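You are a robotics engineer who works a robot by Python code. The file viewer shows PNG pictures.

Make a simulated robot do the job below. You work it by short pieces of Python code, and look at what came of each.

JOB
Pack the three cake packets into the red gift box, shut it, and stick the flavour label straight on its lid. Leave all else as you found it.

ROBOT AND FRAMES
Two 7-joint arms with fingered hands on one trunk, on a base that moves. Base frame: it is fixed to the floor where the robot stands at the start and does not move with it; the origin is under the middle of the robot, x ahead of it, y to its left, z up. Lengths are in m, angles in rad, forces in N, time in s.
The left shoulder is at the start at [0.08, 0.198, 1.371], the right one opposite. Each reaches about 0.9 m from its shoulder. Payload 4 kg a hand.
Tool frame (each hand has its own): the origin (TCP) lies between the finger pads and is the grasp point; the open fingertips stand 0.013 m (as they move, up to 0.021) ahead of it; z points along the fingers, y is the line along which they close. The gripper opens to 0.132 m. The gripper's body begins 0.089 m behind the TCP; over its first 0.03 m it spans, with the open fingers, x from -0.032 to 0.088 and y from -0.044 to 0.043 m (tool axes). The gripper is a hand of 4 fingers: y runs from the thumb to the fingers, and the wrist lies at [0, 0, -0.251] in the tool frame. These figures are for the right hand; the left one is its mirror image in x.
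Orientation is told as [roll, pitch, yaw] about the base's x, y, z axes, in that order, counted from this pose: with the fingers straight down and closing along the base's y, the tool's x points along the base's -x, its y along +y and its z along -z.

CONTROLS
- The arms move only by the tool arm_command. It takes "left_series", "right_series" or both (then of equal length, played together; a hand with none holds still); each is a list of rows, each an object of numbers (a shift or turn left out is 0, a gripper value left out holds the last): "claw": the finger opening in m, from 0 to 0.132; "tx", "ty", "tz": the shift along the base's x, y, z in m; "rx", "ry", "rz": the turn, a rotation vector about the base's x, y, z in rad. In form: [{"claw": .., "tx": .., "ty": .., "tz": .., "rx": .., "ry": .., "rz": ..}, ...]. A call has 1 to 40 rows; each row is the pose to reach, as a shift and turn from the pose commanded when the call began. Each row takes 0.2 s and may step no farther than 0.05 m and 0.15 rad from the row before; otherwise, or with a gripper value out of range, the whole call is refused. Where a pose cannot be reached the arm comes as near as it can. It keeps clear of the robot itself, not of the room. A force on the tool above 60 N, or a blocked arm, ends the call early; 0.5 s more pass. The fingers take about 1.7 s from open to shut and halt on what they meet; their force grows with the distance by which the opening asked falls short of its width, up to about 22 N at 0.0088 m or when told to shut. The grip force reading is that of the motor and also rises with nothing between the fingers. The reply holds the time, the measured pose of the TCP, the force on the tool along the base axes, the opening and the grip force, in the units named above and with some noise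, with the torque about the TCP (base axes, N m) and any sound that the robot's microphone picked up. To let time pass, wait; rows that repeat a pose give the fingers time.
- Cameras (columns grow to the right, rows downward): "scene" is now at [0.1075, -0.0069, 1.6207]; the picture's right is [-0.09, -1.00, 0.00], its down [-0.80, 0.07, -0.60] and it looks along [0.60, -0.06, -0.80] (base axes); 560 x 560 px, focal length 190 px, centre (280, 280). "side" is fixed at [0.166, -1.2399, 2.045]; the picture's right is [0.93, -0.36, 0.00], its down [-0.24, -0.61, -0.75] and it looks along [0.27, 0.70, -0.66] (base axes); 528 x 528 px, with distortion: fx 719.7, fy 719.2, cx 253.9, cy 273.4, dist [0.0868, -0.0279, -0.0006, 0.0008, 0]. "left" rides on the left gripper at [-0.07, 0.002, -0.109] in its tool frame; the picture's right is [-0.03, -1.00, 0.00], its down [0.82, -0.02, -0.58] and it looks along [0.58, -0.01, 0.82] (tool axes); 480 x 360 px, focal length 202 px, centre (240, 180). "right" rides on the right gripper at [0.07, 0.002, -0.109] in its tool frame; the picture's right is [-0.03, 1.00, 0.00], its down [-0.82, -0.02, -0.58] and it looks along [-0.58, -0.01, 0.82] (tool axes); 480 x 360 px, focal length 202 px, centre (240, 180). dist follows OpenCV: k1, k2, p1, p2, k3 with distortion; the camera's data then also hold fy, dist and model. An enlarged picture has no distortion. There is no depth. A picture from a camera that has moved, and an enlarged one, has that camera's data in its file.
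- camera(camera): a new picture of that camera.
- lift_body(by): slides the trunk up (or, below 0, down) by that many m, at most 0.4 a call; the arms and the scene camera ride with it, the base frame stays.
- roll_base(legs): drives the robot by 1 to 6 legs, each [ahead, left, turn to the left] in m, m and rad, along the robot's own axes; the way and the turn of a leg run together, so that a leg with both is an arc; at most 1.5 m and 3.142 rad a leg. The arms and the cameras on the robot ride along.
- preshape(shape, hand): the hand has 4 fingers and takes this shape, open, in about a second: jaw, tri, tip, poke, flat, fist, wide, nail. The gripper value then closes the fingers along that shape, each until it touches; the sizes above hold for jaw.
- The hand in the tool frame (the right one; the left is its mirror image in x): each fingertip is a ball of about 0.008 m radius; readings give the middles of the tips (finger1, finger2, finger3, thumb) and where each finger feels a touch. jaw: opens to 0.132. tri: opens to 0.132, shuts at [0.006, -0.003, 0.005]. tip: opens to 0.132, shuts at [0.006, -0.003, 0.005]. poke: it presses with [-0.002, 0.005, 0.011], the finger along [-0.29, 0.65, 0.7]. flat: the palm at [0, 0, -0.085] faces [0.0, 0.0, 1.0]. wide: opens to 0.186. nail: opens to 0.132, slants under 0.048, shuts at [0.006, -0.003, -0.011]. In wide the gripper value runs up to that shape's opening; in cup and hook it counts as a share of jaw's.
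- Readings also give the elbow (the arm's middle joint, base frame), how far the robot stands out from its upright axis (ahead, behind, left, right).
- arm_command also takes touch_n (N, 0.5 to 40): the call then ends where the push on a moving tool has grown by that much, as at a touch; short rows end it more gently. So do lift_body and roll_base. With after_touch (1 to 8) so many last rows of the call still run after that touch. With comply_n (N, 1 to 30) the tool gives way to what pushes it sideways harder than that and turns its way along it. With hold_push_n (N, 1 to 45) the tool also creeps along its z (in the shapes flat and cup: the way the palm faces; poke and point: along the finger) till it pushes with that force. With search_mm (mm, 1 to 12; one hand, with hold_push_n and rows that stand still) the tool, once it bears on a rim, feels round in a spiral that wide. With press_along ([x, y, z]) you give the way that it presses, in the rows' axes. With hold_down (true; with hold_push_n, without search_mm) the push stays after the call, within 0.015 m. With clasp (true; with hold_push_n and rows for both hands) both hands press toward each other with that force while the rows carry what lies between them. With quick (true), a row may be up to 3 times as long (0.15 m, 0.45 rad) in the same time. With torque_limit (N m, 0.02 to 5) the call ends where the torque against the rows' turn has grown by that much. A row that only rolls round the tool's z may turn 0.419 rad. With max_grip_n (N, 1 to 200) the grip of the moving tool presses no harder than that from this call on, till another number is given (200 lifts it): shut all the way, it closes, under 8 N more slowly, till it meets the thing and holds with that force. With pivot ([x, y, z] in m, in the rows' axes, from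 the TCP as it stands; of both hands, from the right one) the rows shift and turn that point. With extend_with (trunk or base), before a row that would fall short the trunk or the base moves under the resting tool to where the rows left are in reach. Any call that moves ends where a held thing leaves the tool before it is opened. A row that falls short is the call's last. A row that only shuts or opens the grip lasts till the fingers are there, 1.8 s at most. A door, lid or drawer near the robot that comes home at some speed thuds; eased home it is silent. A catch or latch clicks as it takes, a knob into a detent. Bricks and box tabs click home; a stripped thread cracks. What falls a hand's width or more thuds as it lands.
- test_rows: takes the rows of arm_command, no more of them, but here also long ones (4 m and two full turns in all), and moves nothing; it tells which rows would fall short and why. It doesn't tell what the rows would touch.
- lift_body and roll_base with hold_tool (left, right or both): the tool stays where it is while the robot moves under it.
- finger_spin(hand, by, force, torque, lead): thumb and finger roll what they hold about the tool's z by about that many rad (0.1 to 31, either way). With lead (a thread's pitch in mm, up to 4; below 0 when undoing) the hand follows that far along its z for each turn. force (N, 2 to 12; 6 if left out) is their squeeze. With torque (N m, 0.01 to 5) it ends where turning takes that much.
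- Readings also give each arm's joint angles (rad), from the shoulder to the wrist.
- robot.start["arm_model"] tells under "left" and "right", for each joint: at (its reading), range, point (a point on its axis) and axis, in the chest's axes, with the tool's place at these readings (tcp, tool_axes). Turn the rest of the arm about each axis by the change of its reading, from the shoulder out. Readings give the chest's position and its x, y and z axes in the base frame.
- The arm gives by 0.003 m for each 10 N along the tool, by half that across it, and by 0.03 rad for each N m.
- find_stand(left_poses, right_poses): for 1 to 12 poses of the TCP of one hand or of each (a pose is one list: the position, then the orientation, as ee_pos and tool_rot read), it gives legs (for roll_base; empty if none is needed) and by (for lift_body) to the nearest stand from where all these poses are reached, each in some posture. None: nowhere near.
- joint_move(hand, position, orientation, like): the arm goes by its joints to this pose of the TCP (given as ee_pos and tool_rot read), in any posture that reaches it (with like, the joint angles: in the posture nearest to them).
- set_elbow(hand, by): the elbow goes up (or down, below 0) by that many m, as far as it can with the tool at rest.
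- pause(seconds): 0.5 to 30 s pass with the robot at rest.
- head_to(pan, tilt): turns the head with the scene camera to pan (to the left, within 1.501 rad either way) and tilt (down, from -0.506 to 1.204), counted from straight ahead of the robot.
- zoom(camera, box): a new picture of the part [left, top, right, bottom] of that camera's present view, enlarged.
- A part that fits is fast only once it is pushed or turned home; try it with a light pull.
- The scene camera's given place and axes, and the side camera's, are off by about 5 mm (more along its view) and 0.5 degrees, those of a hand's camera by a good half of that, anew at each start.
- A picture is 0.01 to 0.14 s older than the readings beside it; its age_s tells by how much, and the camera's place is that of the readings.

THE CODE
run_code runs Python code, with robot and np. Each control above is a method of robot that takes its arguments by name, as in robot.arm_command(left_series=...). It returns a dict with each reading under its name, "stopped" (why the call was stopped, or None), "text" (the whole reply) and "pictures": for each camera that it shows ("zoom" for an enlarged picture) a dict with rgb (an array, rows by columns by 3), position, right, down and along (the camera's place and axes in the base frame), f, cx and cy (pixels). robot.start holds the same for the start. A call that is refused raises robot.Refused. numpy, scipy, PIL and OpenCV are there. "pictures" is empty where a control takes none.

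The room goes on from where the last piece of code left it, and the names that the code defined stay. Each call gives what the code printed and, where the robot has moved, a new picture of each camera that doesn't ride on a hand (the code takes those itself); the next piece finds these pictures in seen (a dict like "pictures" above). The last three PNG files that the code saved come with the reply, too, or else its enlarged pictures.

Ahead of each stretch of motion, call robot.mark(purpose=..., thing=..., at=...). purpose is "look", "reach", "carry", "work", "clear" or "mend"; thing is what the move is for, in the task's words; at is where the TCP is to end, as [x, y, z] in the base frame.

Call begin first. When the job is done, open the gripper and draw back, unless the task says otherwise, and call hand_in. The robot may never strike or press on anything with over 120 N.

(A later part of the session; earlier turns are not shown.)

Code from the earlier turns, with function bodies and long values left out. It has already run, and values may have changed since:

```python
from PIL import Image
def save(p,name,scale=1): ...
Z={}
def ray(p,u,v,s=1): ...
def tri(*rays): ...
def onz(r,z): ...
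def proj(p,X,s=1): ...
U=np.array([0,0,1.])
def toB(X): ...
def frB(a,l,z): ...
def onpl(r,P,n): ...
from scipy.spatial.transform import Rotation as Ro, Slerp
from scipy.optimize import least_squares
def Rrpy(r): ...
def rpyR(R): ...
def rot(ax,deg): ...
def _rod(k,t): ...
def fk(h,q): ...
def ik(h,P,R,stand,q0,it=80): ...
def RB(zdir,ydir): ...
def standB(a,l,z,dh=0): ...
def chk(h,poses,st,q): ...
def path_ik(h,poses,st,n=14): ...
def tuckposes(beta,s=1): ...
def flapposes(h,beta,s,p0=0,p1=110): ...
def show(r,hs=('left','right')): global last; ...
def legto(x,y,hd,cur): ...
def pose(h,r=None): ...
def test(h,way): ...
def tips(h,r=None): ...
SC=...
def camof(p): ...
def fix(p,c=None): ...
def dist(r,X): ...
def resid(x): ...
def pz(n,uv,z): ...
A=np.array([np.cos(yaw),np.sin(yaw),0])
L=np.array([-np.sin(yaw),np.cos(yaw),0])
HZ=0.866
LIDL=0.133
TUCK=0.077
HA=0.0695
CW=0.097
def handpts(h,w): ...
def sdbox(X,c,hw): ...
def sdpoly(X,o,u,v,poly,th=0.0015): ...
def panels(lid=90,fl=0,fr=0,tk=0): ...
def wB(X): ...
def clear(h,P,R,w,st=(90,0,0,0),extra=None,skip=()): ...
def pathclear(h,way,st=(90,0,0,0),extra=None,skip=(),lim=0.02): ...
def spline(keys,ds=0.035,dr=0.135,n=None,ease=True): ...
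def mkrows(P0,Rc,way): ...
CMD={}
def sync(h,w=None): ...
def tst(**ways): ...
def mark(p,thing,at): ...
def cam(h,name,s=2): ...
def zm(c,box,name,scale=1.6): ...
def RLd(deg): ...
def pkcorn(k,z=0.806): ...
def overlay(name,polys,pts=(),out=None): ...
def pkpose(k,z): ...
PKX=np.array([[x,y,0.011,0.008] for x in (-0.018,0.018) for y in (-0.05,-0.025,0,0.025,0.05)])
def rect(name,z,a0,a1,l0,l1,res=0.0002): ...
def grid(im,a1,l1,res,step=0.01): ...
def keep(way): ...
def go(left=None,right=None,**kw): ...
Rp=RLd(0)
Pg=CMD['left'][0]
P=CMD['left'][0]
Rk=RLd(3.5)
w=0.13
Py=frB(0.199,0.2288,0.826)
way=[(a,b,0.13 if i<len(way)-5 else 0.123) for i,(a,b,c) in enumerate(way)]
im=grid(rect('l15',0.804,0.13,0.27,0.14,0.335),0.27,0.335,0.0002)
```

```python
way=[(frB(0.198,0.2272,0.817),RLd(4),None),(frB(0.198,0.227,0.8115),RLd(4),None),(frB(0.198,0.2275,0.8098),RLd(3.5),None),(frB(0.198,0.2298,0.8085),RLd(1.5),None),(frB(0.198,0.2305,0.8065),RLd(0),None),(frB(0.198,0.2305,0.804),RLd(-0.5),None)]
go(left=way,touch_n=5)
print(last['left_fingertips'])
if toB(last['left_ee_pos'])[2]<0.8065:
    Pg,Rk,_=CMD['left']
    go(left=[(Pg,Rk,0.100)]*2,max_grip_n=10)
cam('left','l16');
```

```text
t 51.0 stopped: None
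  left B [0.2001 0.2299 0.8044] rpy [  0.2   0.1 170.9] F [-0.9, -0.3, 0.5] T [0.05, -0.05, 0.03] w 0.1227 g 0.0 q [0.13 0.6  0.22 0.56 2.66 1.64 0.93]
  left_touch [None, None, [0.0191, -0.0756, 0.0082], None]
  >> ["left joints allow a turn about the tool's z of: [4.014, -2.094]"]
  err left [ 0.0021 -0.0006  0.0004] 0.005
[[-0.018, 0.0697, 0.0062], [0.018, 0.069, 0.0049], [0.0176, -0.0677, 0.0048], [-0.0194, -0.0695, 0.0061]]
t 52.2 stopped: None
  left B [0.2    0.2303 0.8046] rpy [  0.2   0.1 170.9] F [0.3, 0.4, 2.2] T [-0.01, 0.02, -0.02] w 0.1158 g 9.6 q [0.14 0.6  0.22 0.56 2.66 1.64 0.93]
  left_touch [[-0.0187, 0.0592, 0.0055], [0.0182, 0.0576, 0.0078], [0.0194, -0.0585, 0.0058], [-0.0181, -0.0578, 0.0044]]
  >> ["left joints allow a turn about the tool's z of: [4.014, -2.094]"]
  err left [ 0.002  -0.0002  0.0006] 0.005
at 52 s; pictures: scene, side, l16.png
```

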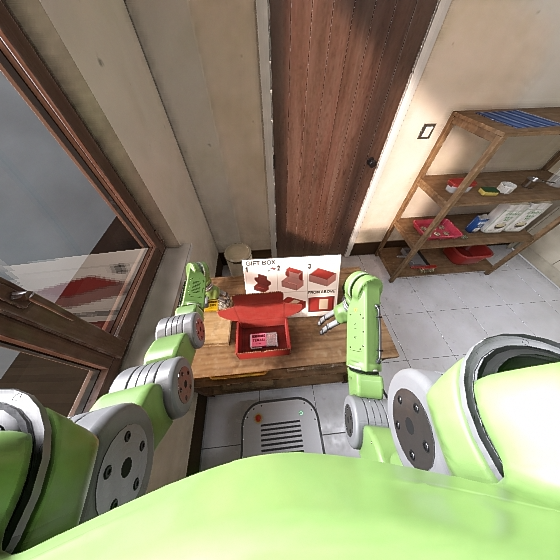

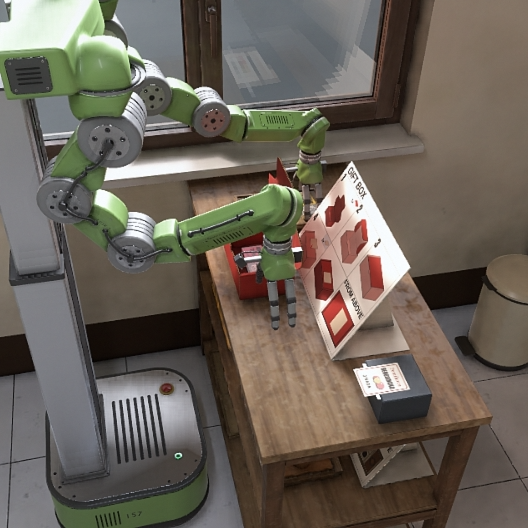

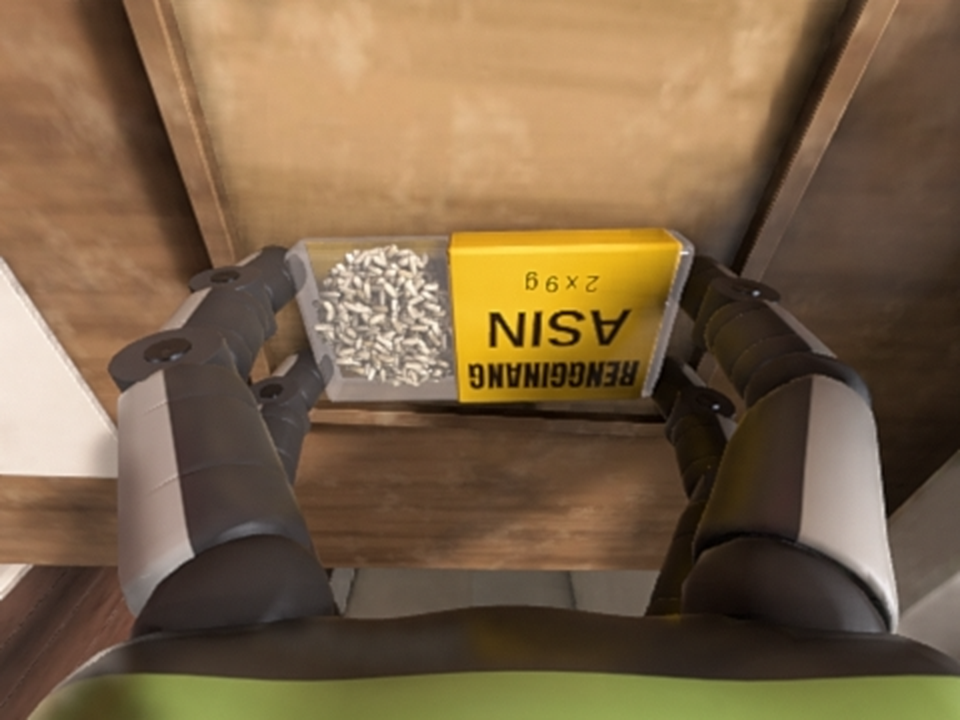

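```python
w=0.1;Rq=RLd(-2.3)
way=spline([CMD['left'],(frB(0.194,0.232,0.822),Rk,w),(frB(0.11,0.255,0.848),Rk,w),(frB(0.03,0.255,0.88),Rq,w),(frB(0.0,0.17,0.903),Rq,w),(frB(0.0,0.04,0.903),Rq,w),(frB(0.0,0.002,0.874),Rq,w),(frB(0.0,0,0.836),Rq,w)],ds=0.03)
pathclear('left',[(a,b,0.117) for a,b,c in way],extra=PKX)
mark('carry','yellow cake packet',frB(0.0,0,0.827))
go(left=keep(way))
if not last['stopped']:
    go(left=[(frB(0.0,0,z),Rq,None) for z in (0.8315,0.8285,0.8265,0.8245,0.8225)],touch_n=2)
cam('left','l17');
```

```text
left 18 rows; near: {'wallL': (0.018, 12), 'lid': (0.0167, 15), 'flapL': (0.0184, 5), 'tuck': (0.0089, 17)}
t 56.3 stopped: None
  left B [0.001  0.0002 0.835 ] rpy [  0.2   0.2 168.8] F [0.8, 1.0, -0.1] T [-0.03, 0.01, -0.02] w 0.1157 g 10.3 q [-0.44 -0.23  0.6   1.34  2.41  2.12  1.24]
  left_touch [[-0.0188, 0.059, 0.006], [0.0179, 0.0571, 0.0062], [0.0187, -0.0587, 0.0052], [-0.0187, -0.0578, 0.0027]]
  >> ["left joints allow a turn about the tool's z of: [4.363, -1.745]"]
  err left [ 0.001   0.0002 -0.001 ] 0.005
t 57.6 stopped: stopped in row 4 (left hand): the force on the tool changed by as much as was asked; the commanded pose now lies on the row's line, as far along as the tool got
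  left B [-0.     -0.0007  0.8293] rpy [  0.2   0.2 168.8] F [-0.4, 0.7, -0.1] T [0.01, 0.04, -0.01] w 0.115 g 9.2 q [-0.44 -0.22  0.58  1.34  2.43  2.09  1.25]
  left_touch [[-0.0186, 0.0595, 0.0056], [0.0179, 0.057, 0.0069], [0.019, -0.0586, 0.0061], [-0.0175, -0.0574, 0.0032]]
  >> ["left joints allow a turn about the tool's z of: [4.363, -1.745]", "stopped in row 4 (left hand): the force on the tool changed by as much as was asked; the commanded pose now lies on the row's line, as far along as the tool got"]
  err left [-0.     -0.0007  0.0068] 0.006
at 58 s; pictures: scene, side, l17.png
```

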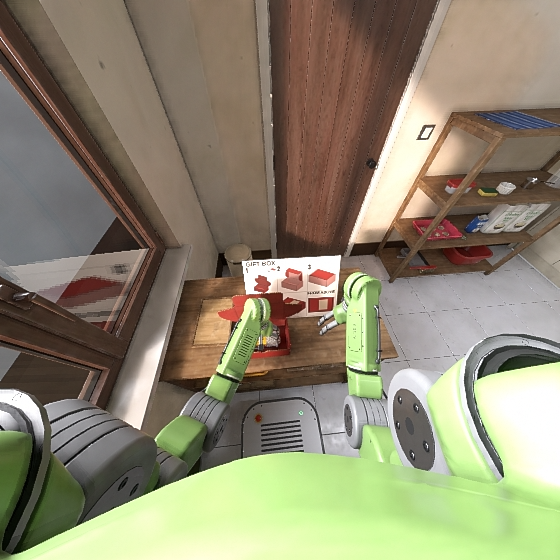

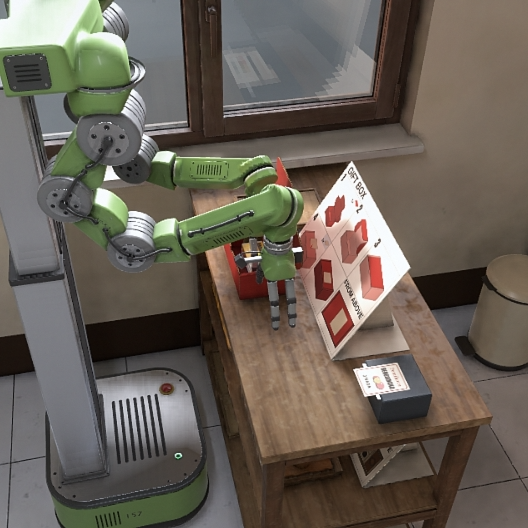

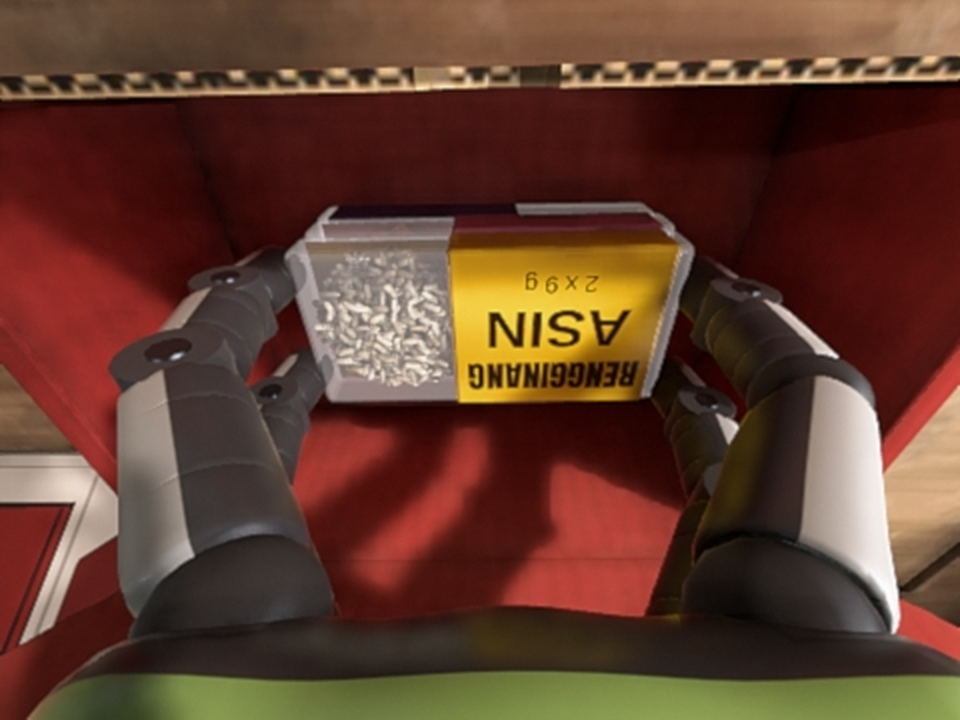

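```python
BETA=28
def flappose(h,phi,lean=0,back=0,r=0.040,hh=0.088,beta=None):
    g=1 if h=='left' else -1;b=np.radians(beta or BETA);Rz=rot(U,g*phi)
    R=Rz@RB((0,-g*np.sin(b),-np.cos(b)),(-1,0,0))@rot([1,0,0],-lean)
    C=frB(HA,g*CW,HZ+hh)+Rz@(g*r*L)
    return C-(0.005+back)*R[:,2],R
def leanof(phi): return float(np.interp(phi,[55,125],[0,24]))
def hh_clear(a,b):
    pa=handpts('left',a[2]);pb=handpts('right',b[2]);Xa=a[0]+pa[:,:3]@a[1].T;Xb=b[0]+pb[:,:3]@b[1].T
    return float((np.linalg.norm(Xa[:,None]-Xb[None],axis=2)-pa[:,3][:,None]-pb[:,3][None]).min())
for phi in (0,45,90,105,115,125):
    a=(*flappose('left',phi,leanof(phi)),0.007);b=(*flappose('right',phi,leanof(phi)),0.007)
    c=clear('left',*a,st=(90,phi,phi,0));print(phi,round(hh_clear(a,b),3),{k:round(v,4) for k,v in c.items() if v<0.03})
w=0.13;P=CMD['left'][0]
wl=[(frB(0,0,0.9),Rp,w),(frB(-0.02,0.12,0.97),RLd(-35),0.08),(*flappose('left',0,0,0.07),0.04),(*flappose('left',0),0.04)]+[(*flappose('left',p,leanof(p)),0.007) for p in (20,40,60,80,95,110,125)]
wr=[CMD['right'],(frB(0.0,-0.24,1.0),rot(U,45)@RB((0,0,-1),(0,1,0)),0.08),(*flappose('right',0,0,0.07),0.04),(*flappose('right',0),0.04)]+[(*flappose('right',p,leanof(p)),0.007) for p in (20,40,60,80,95,110,125)]
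tst(left=wl,right=wr)
print(last['chest position'],last['trunk travel left (down, up)'],toB(last['right_ee_pos']),toB(CMD['right'][0]))
```

```text
0 0.226 {'lid': 0.0172, 'flapL': 0.002}
45 0.18 {'lid': 0.0172, 'flapL': 0.002}
90 0.111 {'lid': 0.0157, 'flapL': 0.0017, 'tuck': 0.0281}
105 0.08 {'lid': 0.0125, 'flapL': 0.0015, 'tuck': 0.0219}
115 0.062 {'lid': 0.0095, 'flapL': 0.0013, 'tuck': 0.0174}
125 0.046 {'lid': 0.006, 'flapL': 0.001, 'tuck': 0.0126}
every row is in reach
[0.2982, 0.126, 1.3859] [-0.795, 0.045] [-0.028  -0.2999  0.9522] [-0.0255 -0.298   0.9531]
at 58 s; pictures: scene, side
```

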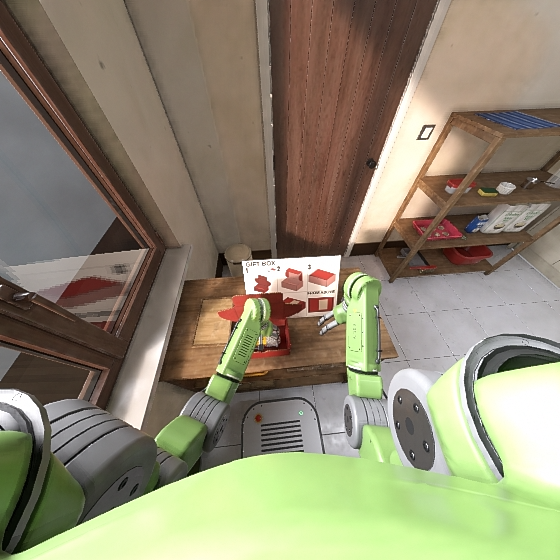

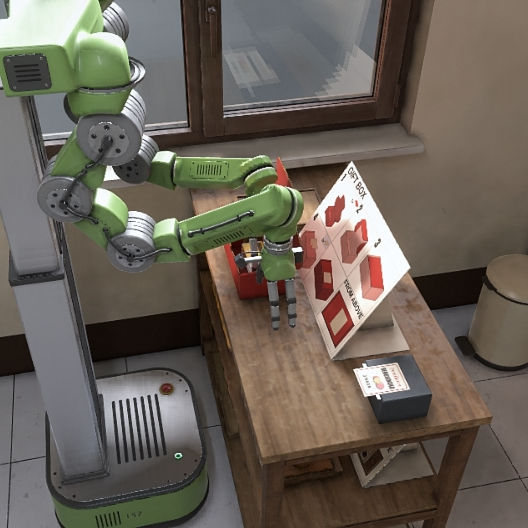

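```python
P=CMD['left'][0];w=0.13
mark('clear','yellow cake packet',frB(0,0,0.9))
go(left=[(P,Rq,0.13)]*3)
def mid(Ra,Rb,t): return Slerp([0,1],Ro.from_matrix([Ra,Rb]))(t).as_matrix()
PL,RL=flappose('left',0,0,0.05);PR,RR=flappose('right',0,0,0.05)
kl=[CMD['left'],(P+0.006*U,Rq,w),(frB(-0.002,0.002,0.885),Rq,w),(frB(-0.015,0.07,0.94),mid(Rq,RL,0.2),0.09),(frB(0.0,0.15,1.0),mid(Rq,RL,0.6),0.045),(frB(0.045,0.168,1.014),mid(Rq,RL,0.9),0.04),(PL,RL,0.04)]
wl=spline(kl,ds=0.04)
Rr0=CMD['right'][1]
kr=[CMD['right'],(frB(0.0,-0.24,1.0),mid(Rr0,RR,0.45),0.06),(frB(0.045,-0.18,1.014),mid(Rr0,RR,0.87),0.04),(PR,RR,0.04)]
wr=spline(kr,n=len(wl))
pathclear('left',wl);pathclear('right',wr);tst(left=wl,right=wr);print(min(hh_clear(a,b) for a,b in zip(wl,wr)))
```

```text
t 58.7 stopped: None
  left B [-0.0002 -0.0003  0.8294] rpy [  0.2   0.3 168.8] F [-0.4, 0.9, 0.2] T [0.0, -0.01, -0.01] w 0.1302 g 0.0 q [-0.44 -0.22  0.58  1.34  2.43  2.09  1.25]
  >> ["left joints allow a turn about the tool's z of: [4.363, -1.745]"]
  err left [-0.0002  0.0004  0.0001] 0.007
left 15 rows; near: {'wallR': (0.0191, 0), 'lid': (0.0169, 0), 'tuck': (0.0107, 0)}
right 15 rows; near: {}
every row is in reach
0.1455793910793706
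at 59 s; pictures: scene, side
```

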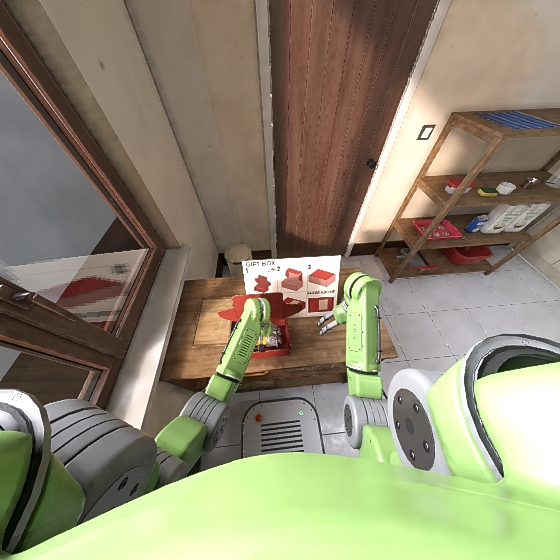

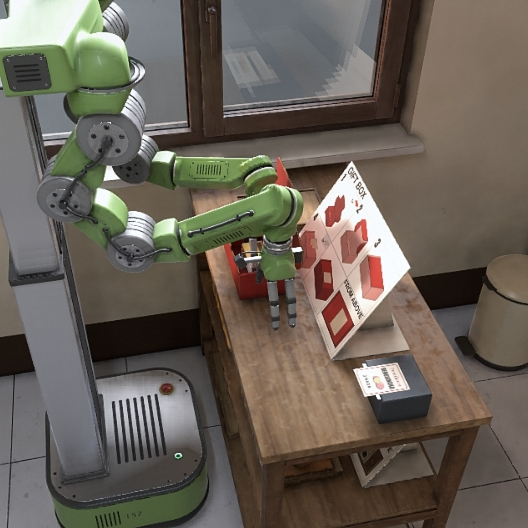

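```python
mark('reach','side flaps of the gift box',flappose('left',0)[0])
go(left=wl,right=wr,max_grip_n=8)
print(last['left_fingertips'],last['right_fingertips'])
def boxpolys(st=(90,0,0,0),dx=(0,0,0)):
    out=[]
    for k,(o,u,v,poly) in panels(*st).items(): out.append([frB(*(o+u*p[0]+v*p[1]+np.array(dx))) for p in poly])
    out.append([frB(a+dx[0],l+dx[1],0.865+dx[2]) for a,l in ((-0.0695,0.11),(-0.0695,-0.11),(0.0705,-0.11),(0.0705,0.11))])
    return out
cam('left','l18');cam('right','r2');zm('scene',[205,270,315,380],'b5')
overlay('l18',boxpolys(),tips('left'));overlay('r2',boxpolys(),tips('right'));overlay('b5',boxpolys(),tips('right')+tips('left'))
```

```text
t 63.0 stopped: None
  left B [0.0719 0.1653 0.9989] rpy [ 0.2 28.1 81.6] F [-0.1, -0.4, 0.3] T [-0.01, -0.03, -0.03] w 0.0402 g 0.0 q [ 0.3  -0.26  1.29  0.85  2.58  2.61 -1.2 ]
  right B [ 0.0681 -0.1643  1.0025] rpy [  0.2 -28.1  81.1] F [0.2, -0.2, 0.2] T [0.03, 0.02, 0.0] w 0.04 g 0.0 q [ 0.12 -0.32  1.19  1.09  2.64  2.56 -0.93]
  >> ["left joints allow a turn about the tool's z of: [1.92, -4.363]", "right joints allow a turn about the tool's z of: [4.014, -2.094]"]
  err left [ 0.0024  0.0025 -0.0037] 0.006
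  err right [-0.0014 -0.0015 -0.0001] 0.004
[[-0.0182, 0.0279, 0.0072], [0.0178, 0.0276, 0.0052], [0.0184, -0.0283, 0.0056], [-0.0173, -0.0279, 0.0051]] [[0.0184, 0.028, 0.005], [-0.018, 0.0284, 0.0047], [-0.0179, -0.0281, 0.0044], [0.0172, -0.0279, 0.0056]]
at 63 s; pictures: scene, side, l18.png, r2.png, b5.png
```

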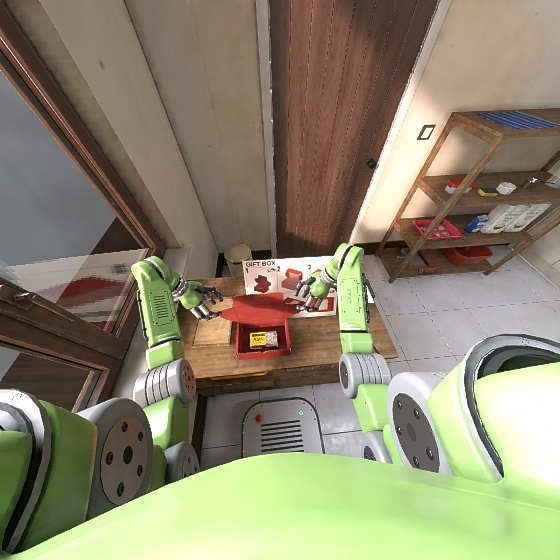

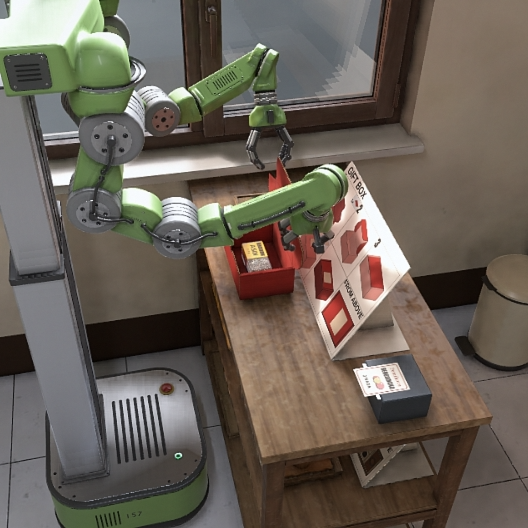

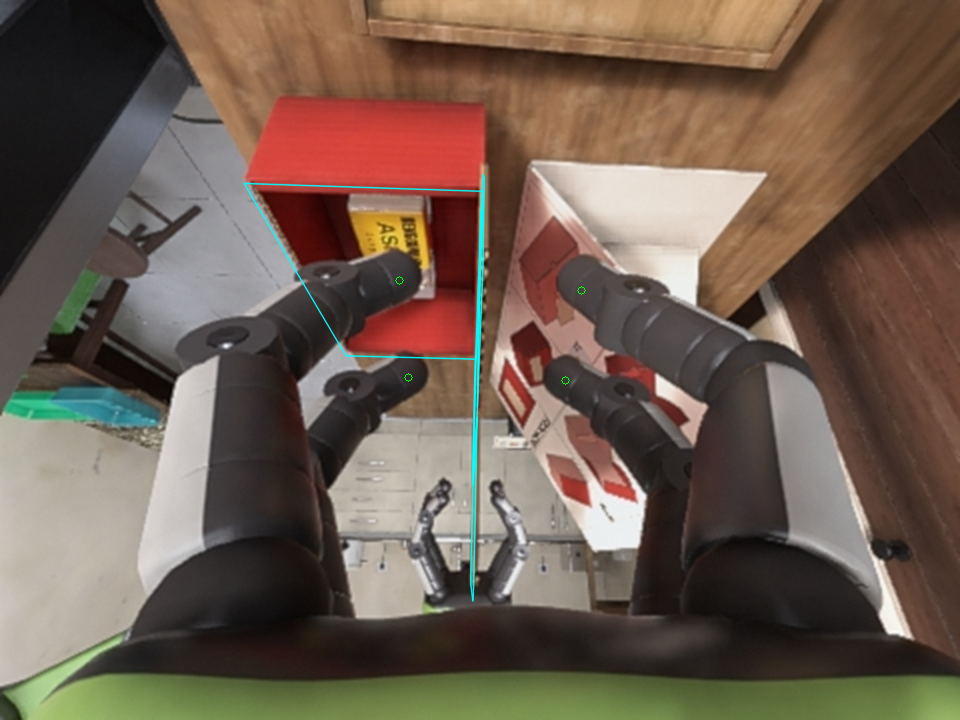

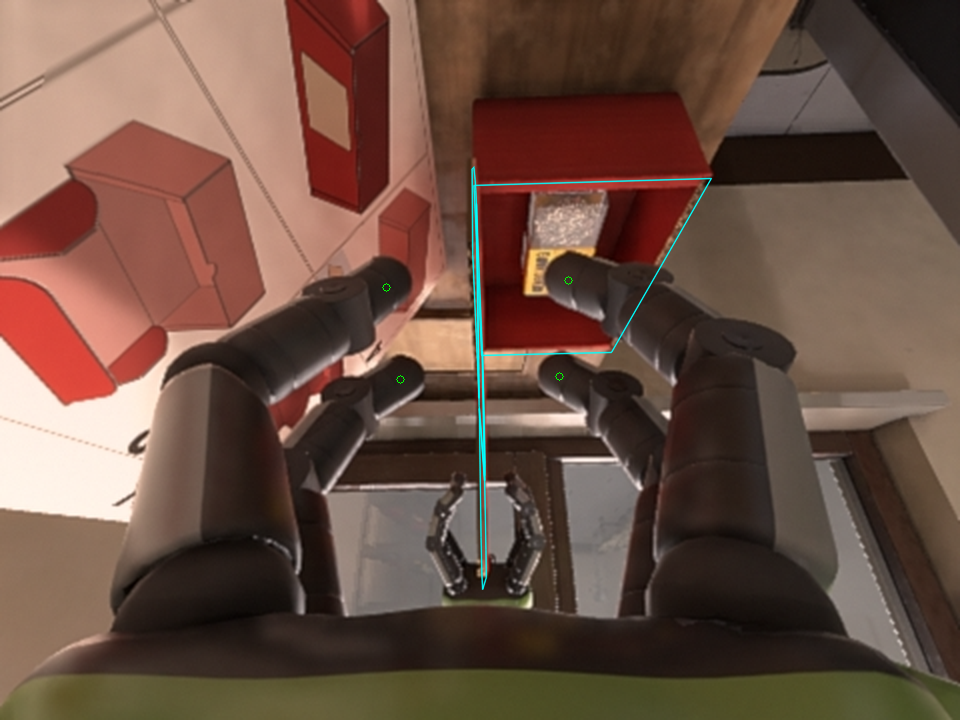

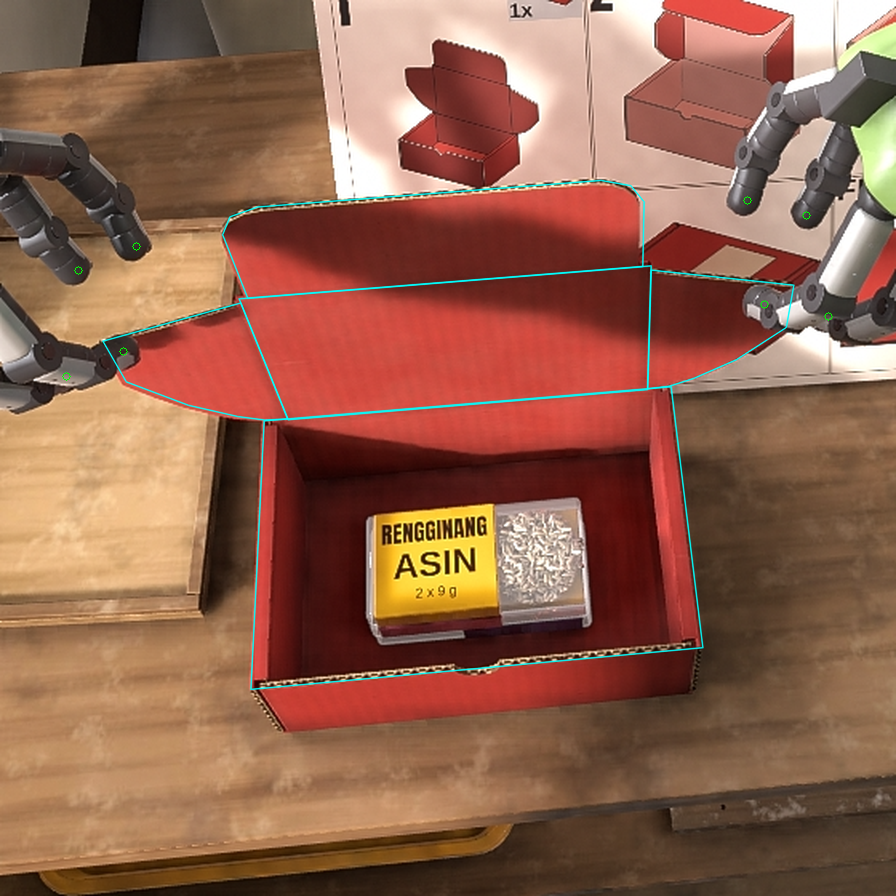

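```python
sync('left');sync('right')
zm('left',[190,225,290,315],'hz',2)
P,R=pose('right')
for y in (0.02,0.03,0.04,0.05,0.06):
    print(y,[np.round(proj(fix(Z['hz']),P+R@np.array([-0.018,s*y,z]),2)) for s in (1,-1) for z in (0.005,-0.045)])
zm('side',[235,85,305,175],'h5',1.7);
```

```text
0.02 [array([361., 203.]), array([357., 401.]), array([521., 206.]), array([516., 403.])]
0.03 [array([321., 203.]), array([317., 400.]), array([561., 206.]), array([556., 403.])]
0.04 [array([281., 202.]), array([277., 400.]), array([601., 207.]), array([595., 404.])]
0.05 [array([241., 201.]), array([237., 399.]), array([640., 208.]), array([635., 404.])]
0.06 [array([200., 201.]), array([197., 399.]), array([680., 208.]), array([675., 405.])]
at 63 s; pictures: hz.png, h5.png
```

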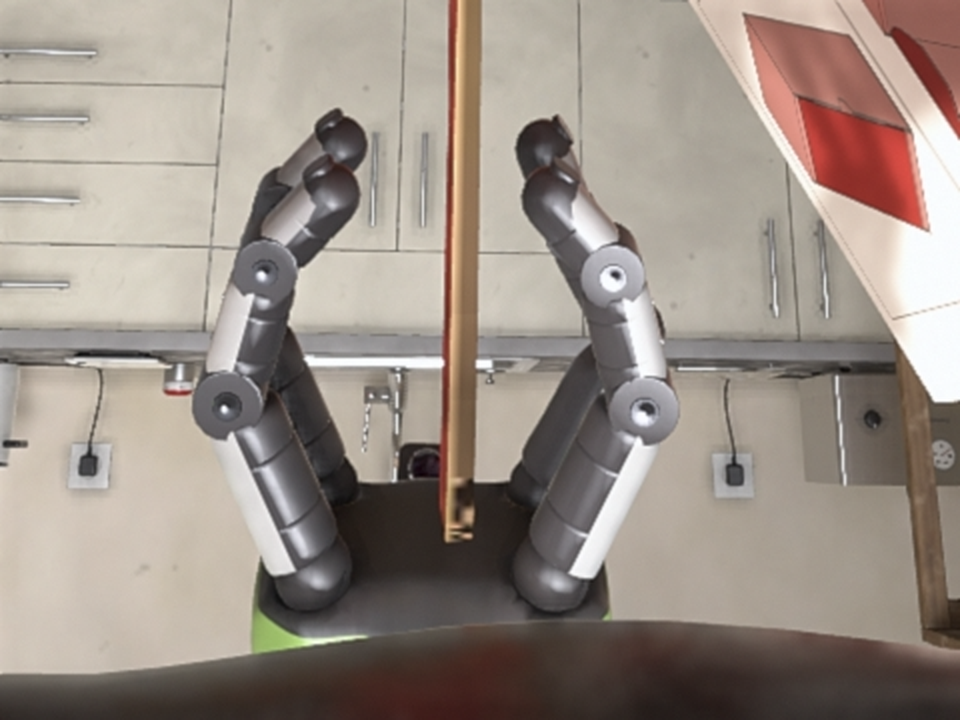

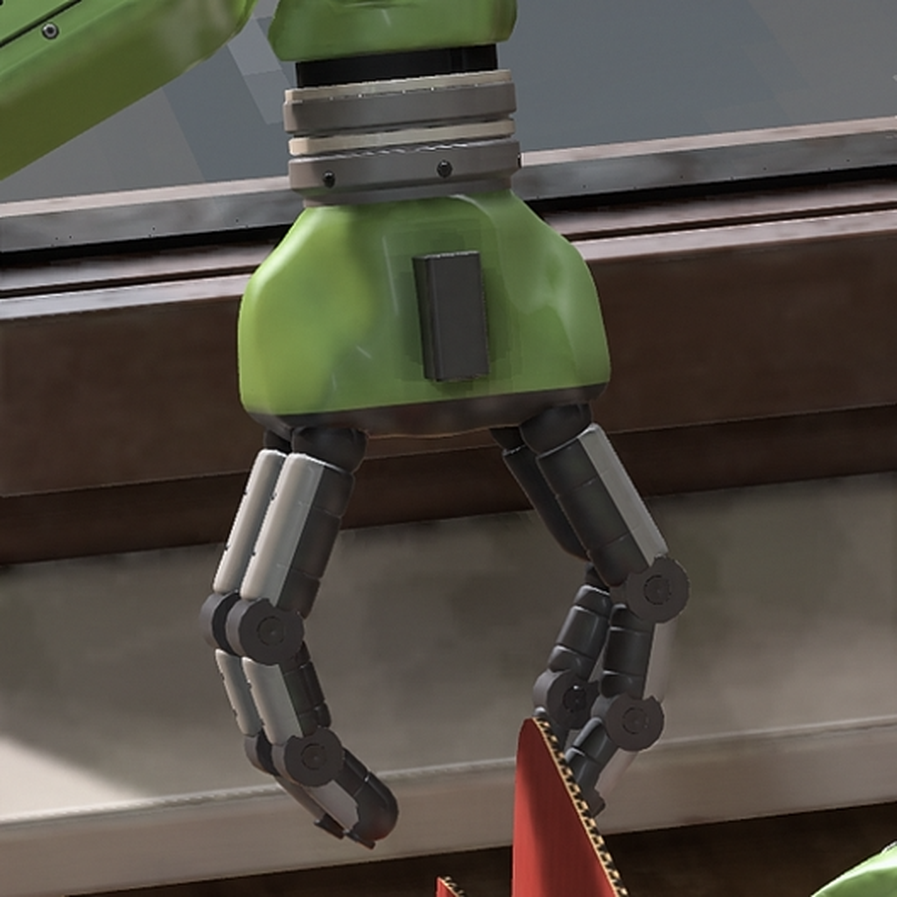

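```python
def handpts(h,w):
    s=1 if h=='right' else -1; out=[]; I=lambda v:float(np.interp(w,[0,0.04,0.132],v))
    ch=np.array([[0.030,-0.093],[I([0.043,0.0515,0.061]),I([-0.044,-0.047,-0.051])],[I([0.026,0.043,0.0724]),I([-0.013,-0.015,-0.020])],[0.008+w/2,0.005]]);rr=[0.011,0.0095,0.0085,0.008]
    for x in (0.018,-0.018):
        for sy in (1,-1):
            for i in range(3):
                for u in (0,0.33,0.66): p=ch[i]*(1-u)+ch[i+1]*u; out.append([x,sy*p[0],p[1],rr[i]*(1-u)+rr[i+1]*u])
            out.append([x,sy*ch[3,0],ch[3,1],0.008])
    for z in (-0.1,-0.12,-0.14):
        for x in (-0.02,0,0.02):
            for y in (-0.029,0,0.029): out.append([x,y,z,0.016])
    for z in (-0.11,-0.13):
        for y in (-0.008,0.008): out.append([-s*0.04,y,z,0.011])
    for x in (0.04,0.055): out.append([s*x,0,-0.122,0.008])
    out.append([s*0.078,0,-0.118,0.018])
    out+= [[0,0,-0.17,0.035],[0,0,-0.2,0.04],[0,0,-0.251,0.06]]
    return np.array(out)
HA=0.070
W={h:[(*flappose(h,0,0,b),c) for b,c in ((0.04,0.04),(0.024,0.03),(0.009,0.02),(0.002,0.012),(0,0.007))]+[(*flappose(h,0),None)] for h in ('left','right')}
go(**W)
mark('work','side flaps of the gift box',flappose('left',125,24)[0])
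W={h:[(*flappose(h,p,leanof(p)),None) for p in (3,8,14,20,26,32,38,44,48)] for h in ('left','right')}
go(**W)
def look(st,tag,hands=True):
    zm('scene',[205,270,315,380],tag+'s');overlay(tag+'s',boxpolys(st))
    if hands:
        cam('left',tag+'l');cam('right',tag+'r');overlay(tag+'l',boxpolys(st));overlay(tag+'r',boxpolys(st))
look((90,45,45,0),'k1')
```

```text
t 65.3 stopped: None
  left B [0.0687 0.1385 0.9599] rpy [-0.2 28.1 80.9] F [-0.1, -0.8, -0.2] T [-0.04, 0.01, -0.02] w 0.0071 g 0.0 q [ 0.24 -0.28  1.14  0.95  2.7   2.45 -1.06]
  right B [ 0.0684 -0.1387  0.9578] rpy [ -0.4 -28.   81.2] F [0.0, 1.2, 0.0] T [-0.01, 0.02, 0.03] w 0.0071 g 0.0 q [ 0.05 -0.29  1.02  1.14  2.78  2.35 -0.77]
  >> ["left joints allow a turn about the tool's z of: [1.92, -4.189]", "right joints allow a turn about the tool's z of: [3.84, -2.269]"]
  err left [-0.0013 -0.0009  0.0015] 0.006
  err right [-0.0016  0.0007 -0.0006] 0.007
t 67.6 stopped: None
  left B [0.0374 0.1242 0.9611] rpy [ -0.4  27.9 128.8] F [0.0, 1.7, -0.7] T [0.01, -0.04, -0.05] w 0.0071 g 0.1 q [ 0.16 -0.66  1.01  1.61  2.85  2.    0.08]
  right B [ 0.0358 -0.1253  0.9585] rpy [ -0.2 -28.1  33.7] F [-0.6, -2.2, -1.4] T [-0.05, -0.05, 0.05] w 0.0073 g 0.1 q [-0.12 -0.62  0.9   1.71  2.8   1.91  0.4 ]
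  left_touch [None, [0.0203, 0.0053, 0.0054], None, [-0.0203, -0.006, 0.0049]]
  right_touch [None, [-0.0202, 0.005, 0.0068], None, [0.0197, -0.0056, 0.0044]]
  >> ["left joints allow a turn about the tool's z of: [2.967, -2.967]", "right joints allow a turn about the tool's z of: [2.618, -3.316]"]
  err left [-0.0011 -0.0012  0.0027] 0.008
  err right [-0.0027  0.0001  0.0001] 0.008
at 68 s; pictures: scene, side, k1s.png, k1l.png, k1r.png
```

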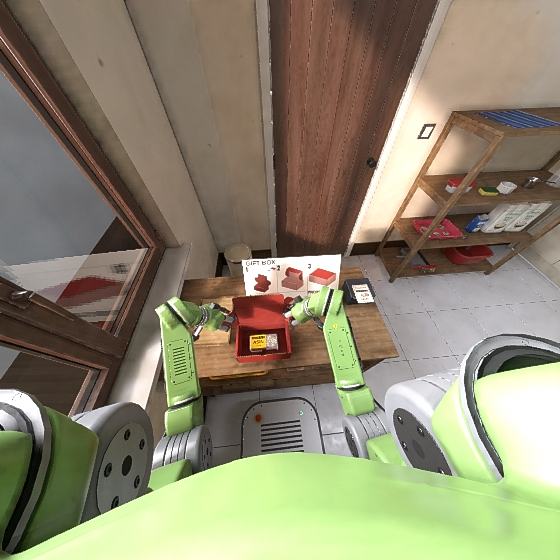

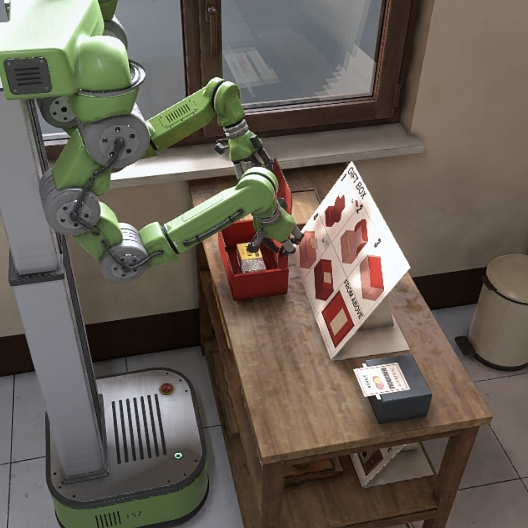

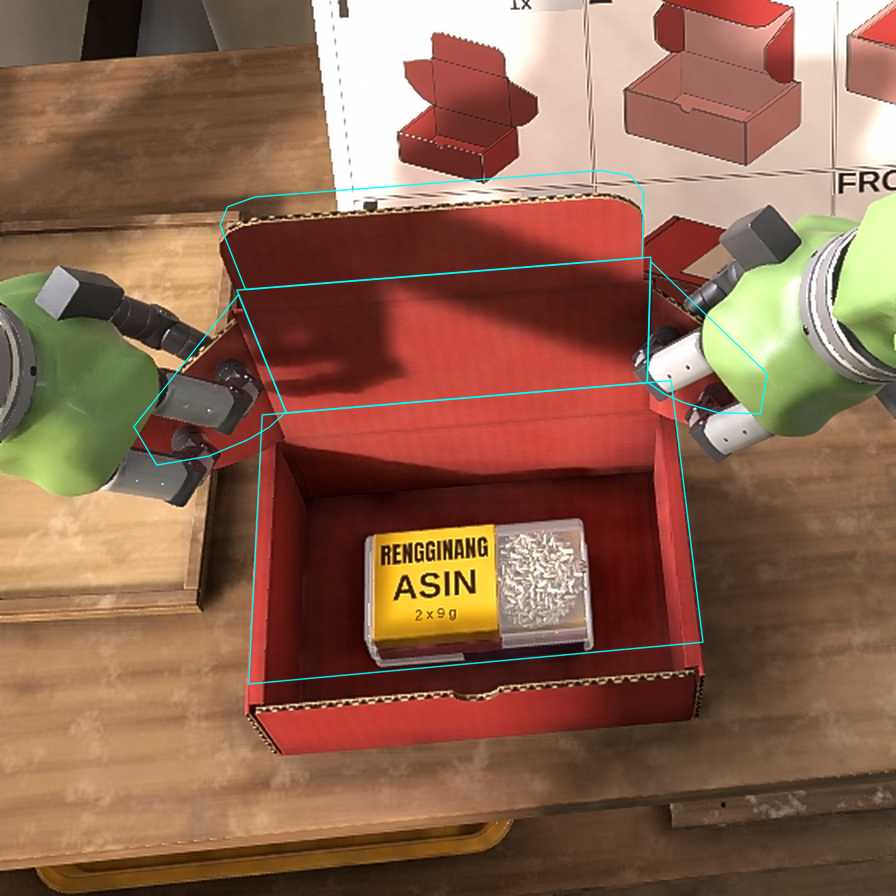

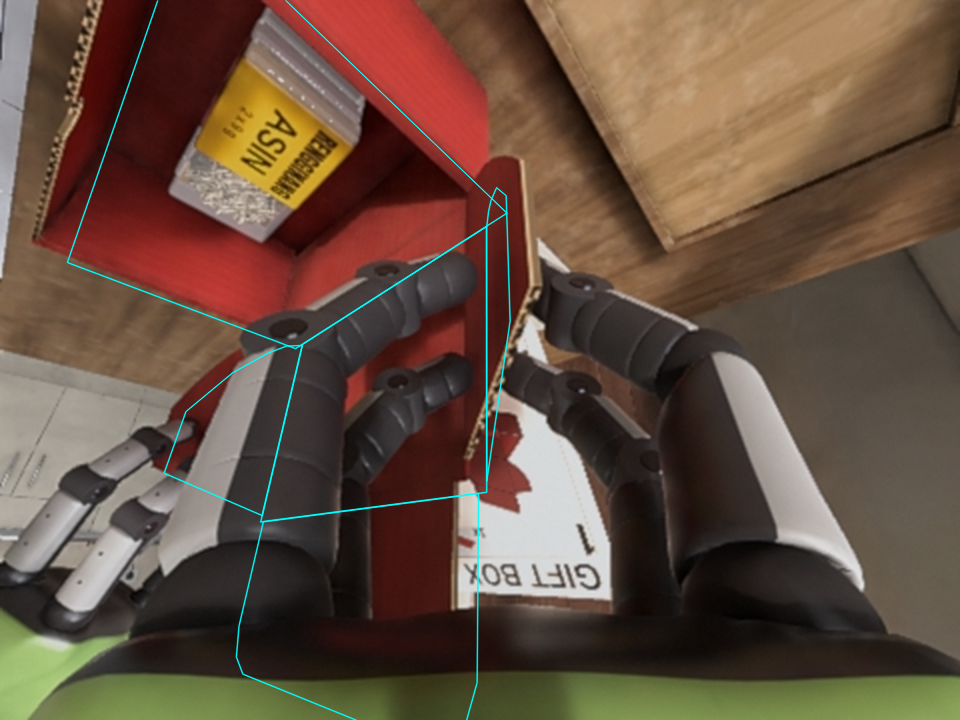

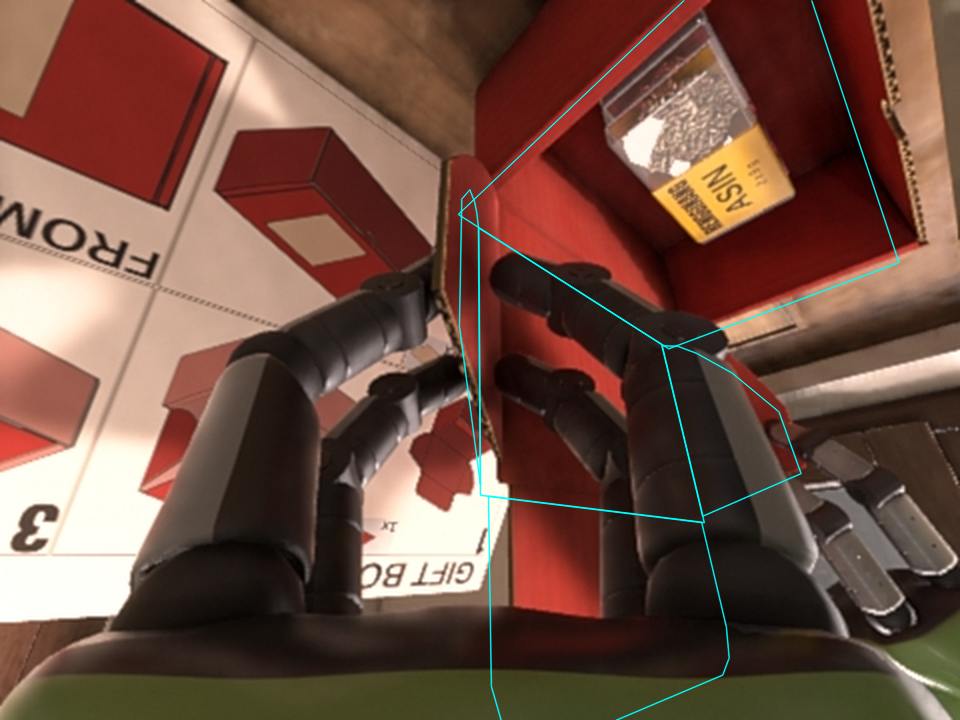

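```python
BX=np.array([0.,0,0])  # box shift a,l and yaw(deg)
def bxP(p,bx=None):
    bx=BX if bx is None else bx; q=rot(U,bx[2])@np.array([p[0],p[1],0]); return frB(q[0]+bx[0],q[1]+bx[1],p[2])
def feat(name,st,bx):
    pn=panels(*st)
    def on(k,x,y): o,u,v,_=pn[k]; return o+u*x+v*y
    F={'FL':(-0.0695,0.11,0.865),'FR':(-0.0695,-0.11,0.865),'FLb':(-0.0695,0.11,0.781),'FRb':(-0.0695,-0.11,0.781),'BL':(0.071,0.11,0.865),'BR':(0.071,-0.11,0.865),
       'lidL':on('lid',LIDL,CW),'lidR':on('lid',LIDL,-CW),'Lt':on('flapL',0.071,0.103),'Ll':on('flapL',0.071,0.059),'Lr':on('flapL',0,0.129),
       'Rt':on('flapR',0.071,0.103),'Rl':on('flapR',0.071,0.059),'Rr':on('flapR',0,0.129),'tkL':on('tuck',TUCK,0.074),'tkR':on('tuck',TUCK,-0.074),'tkM':on('tuck',TUCK,0)}
    return bxP(F[name],bx)
def fitbox(obs,st0,bx0=None):
    bx0=BX if bx0 is None else bx0
    x0=np.r_[bx0[0]*1000,bx0[1]*1000,bx0[2],st0]
    def res(x):
        bx=np.array([x[0]/1000,x[1]/1000,x[2]]);r=[]
        for n,f,uv in obs: r+=list(dist(ray(fix(Z[n]),*uv,SC[n]),feat(f,x[3:],bx))*1000)
        return np.r_[r,(x-x0)*0.01]
    s=least_squares(res,x0);x=s.x;print('box',np.round(x[:3],1),'lid,fl,fr,tk',np.round(x[3:],1),'res',np.round(np.linalg.norm(s.fun[:-7].reshape(-1,3),axis=1),1))
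    return np.array([x[0]/1000,x[1]/1000,x[2]]),tuple(x[3:])
def boxpolys(st=(90,0,0,0)):
    out=[]
    for k,(o,u,v,poly) in panels(*st).items(): out.append([bxP(o+u*p[0]+v*p[1]) for p in poly])
    out.append([bxP((a,l,0.865)) for a,l in ((-0.0695,0.11),(-0.0695,-0.11),(0.071,-0.11),(0.071,0.11))])
    return out
BX,ST=fitbox([('k1s','FL',(247,711)),('k1s','FR',(702,672)),('k1s','FLb',(276,754)),('k1s','FRb',(697,718)),('k1s','lidL',(236,311)),('k1s','lidR',(651,279)),
 ('k1l','Lt',(536,291)),('k1l','Ll',(521,160)),('k1l','Lr',(470,460)),('k1r','Rt',(436,290)),('k1r','Rl',(447,158)),('k1r','Rr',(497,457)),('k1l','FR',(33,240)),('k1r','FL',(928,243))],(90,30,30,0))
print(last['left_fingertips'],last['right_fingertips'])
for h in ('left','right'): print(h,[np.round(toB(t)-np.array([HA+BX[0],(CW if h=='left' else -CW)+BX[1],HZ]),4) for t in tips(h)])
```

```text
box [-13.7   0.3  -0.5] lid,fl,fr,tk [90. 35. 34.  0.] res [1.  1.1 1.  1.  1.6 2.6 3.1 3.3 6.1 3.5 3.5 7.9 4.6 4.8]
[[-0.0183, 0.0112, 0.0057], [0.0182, 0.0118, 0.0056], [0.0179, -0.0124, 0.0056], [-0.0186, -0.0114, 0.0056]] [[0.0178, 0.0118, 0.0053], [-0.0181, 0.0118, 0.0049], [-0.0176, -0.0114, 0.005], [0.0189, -0.0124, 0.0042]]
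left [array([-0.0363,  0.0277,  0.0814]), array([-0.013 ,  0.0055,  0.0986]), array([0.0031, 0.0236, 0.0986]), array([-0.0214,  0.0446,  0.0815])]
right [array([-0.0381, -0.0289,  0.0794]), array([-0.0149, -0.0076,  0.0967]), array([ 0.0004, -0.025 ,  0.0964]), array([-0.0229, -0.0477,  0.0799])]
at 68 s; pictures: none, as the robot has not moved
```

```python
def flappose2(h,pf,lag,lean,r,back=0,hh=0.088,bx=None):
    bx=BX if bx is None else bx
    g=1 if h=='left' else -1;b=np.radians(BETA)
    R=rot(U,g*(pf+lag))@RB((0,-g*np.sin(b),-np.cos(b)),(-1,0,0))@rot([1,0,0],-lean)
    C=frB(HA+bx[0],g*CW+bx[1],HZ+hh)+rot(U,g*pf)@(g*r*L)
    return C-(0.005+back)*R[:,2],R
_clear=clear
def clear(h,P,R,w,st=(90,0,0,0),extra=None,skip=()):
    d=_clear(h,P-BX[0]*A-BX[1]*L,R,w,st,extra,skip);d2=_clear(h,P,R,w,st,extra,skip)
    for k in ('table','sill','disp','card'):
        if k in d: d[k]=d2[k]
    return d
pfs=[37,42,48,54,60,66,72,78,84,90,96,102,108,113,117]
def arc(h,pfs): return [(*flappose2(h,p,14,leanof(p+10),float(np.interp(p,[34,117],[0.032,0.036]))),0.007) for p in pfs]
W={h:arc(h,pfs) for h in ('left','right')}
print([toB(CMD[h][0])-toB(flappose2(h,34,14,0,0.032)[0]) for h in W])
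for i in (0,7,9,11,13,14):
    c=clear('left',*W['left'][i],st=(90,pfs[i],pfs[i],0));print(pfs[i],round(hh_clear(W['left'][i],W['right'][i]),3),{k:round(v,4) for k,v in c.items() if v<0.03})
tst(**W)
```

```text
[array([ 0.0019, -0.0001,  0.    ]), array([ 0.0019, -0.0006,  0.    ])]
37 0.166 {'lid': 0.0062, 'flapL': -0.0022, 'tuck': 0.0272}
78 0.118 {'lid': 0.0087, 'flapL': -0.0021, 'tuck': 0.0218}
90 0.096 {'lid': 0.0085, 'flapL': -0.0022, 'tuck': 0.019}
102 0.075 {'lid': 0.0076, 'flapL': -0.0024, 'tuck': 0.0157}
113 0.058 {'lid': 0.0061, 'flapL': -0.0026, 'tuck': 0.0124}
117 0.041 {'lid': 0.0053, 'flapL': -0.0026, 'tuck': 0.011}
every row is in reach
at 68 s; pictures: scene, side
```

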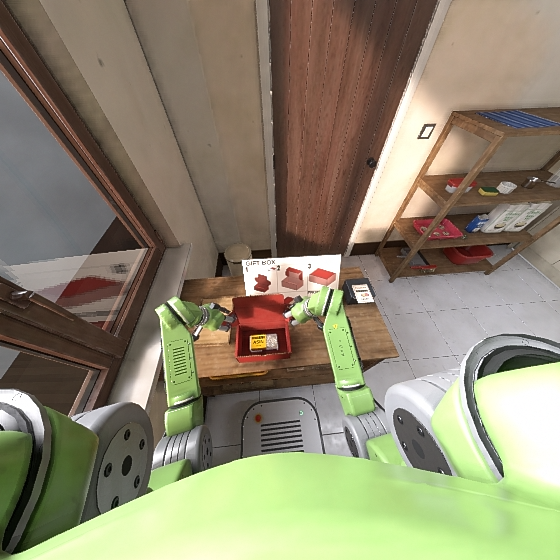

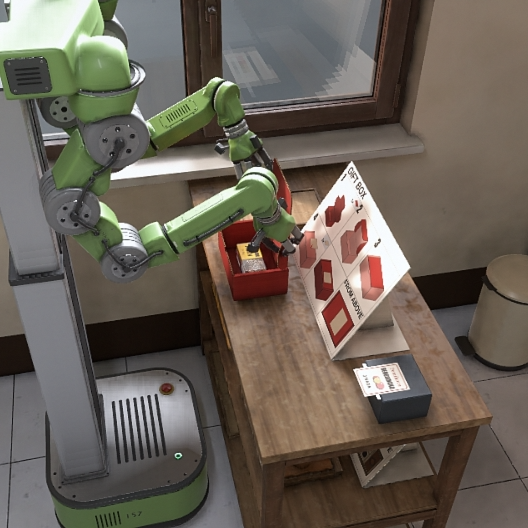

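```python
W={h:[(a+0.002*A,b,None) for a,b,c in arc(h,pfs)] for h in ('left','right')}
go(**{h:W[h][:11] for h in W})
look((90,96,96,0),'k2')
```

```text
t 70.7 stopped: None
  left B [0.0203 0.0936 0.9618] rpy [  17.    27.9 -169.3] F [0.8, -0.2, 0.6] T [0.04, 0.05, -0.08] w 0.007 g 0.1 q [-0.14 -0.77  0.8   1.93  2.69  1.68  1.47]
  right B [ 0.0186 -0.0934  0.9586] rpy [ 17.1 -28.3 -28.2] F [-0.4, -0.5, -0.2] T [-0.06, 0.03, 0.09] w 0.0078 g 0.0 q [-0.49 -0.66  0.76  1.89  2.47  1.72  1.79]
  left_touch [None, [0.0193, 0.0057, 0.0036], None, [-0.0196, -0.0062, 0.0077]]
  right_touch [None, [-0.0196, 0.0061, 0.0038], None, [0.0203, -0.0046, 0.0063]]
  >> ["left joints allow a turn about the tool's z of: [4.538, -1.571]", "right joints allow a turn about the tool's z of: [1.222, -4.887]"]
  err left [-0.0006 -0.0007  0.0036] 0.009
  err right [-0.0023  0.0002  0.0004] 0.01
at 71 s; pictures: scene, side, k2s.png, k2l.png, k2r.png
```

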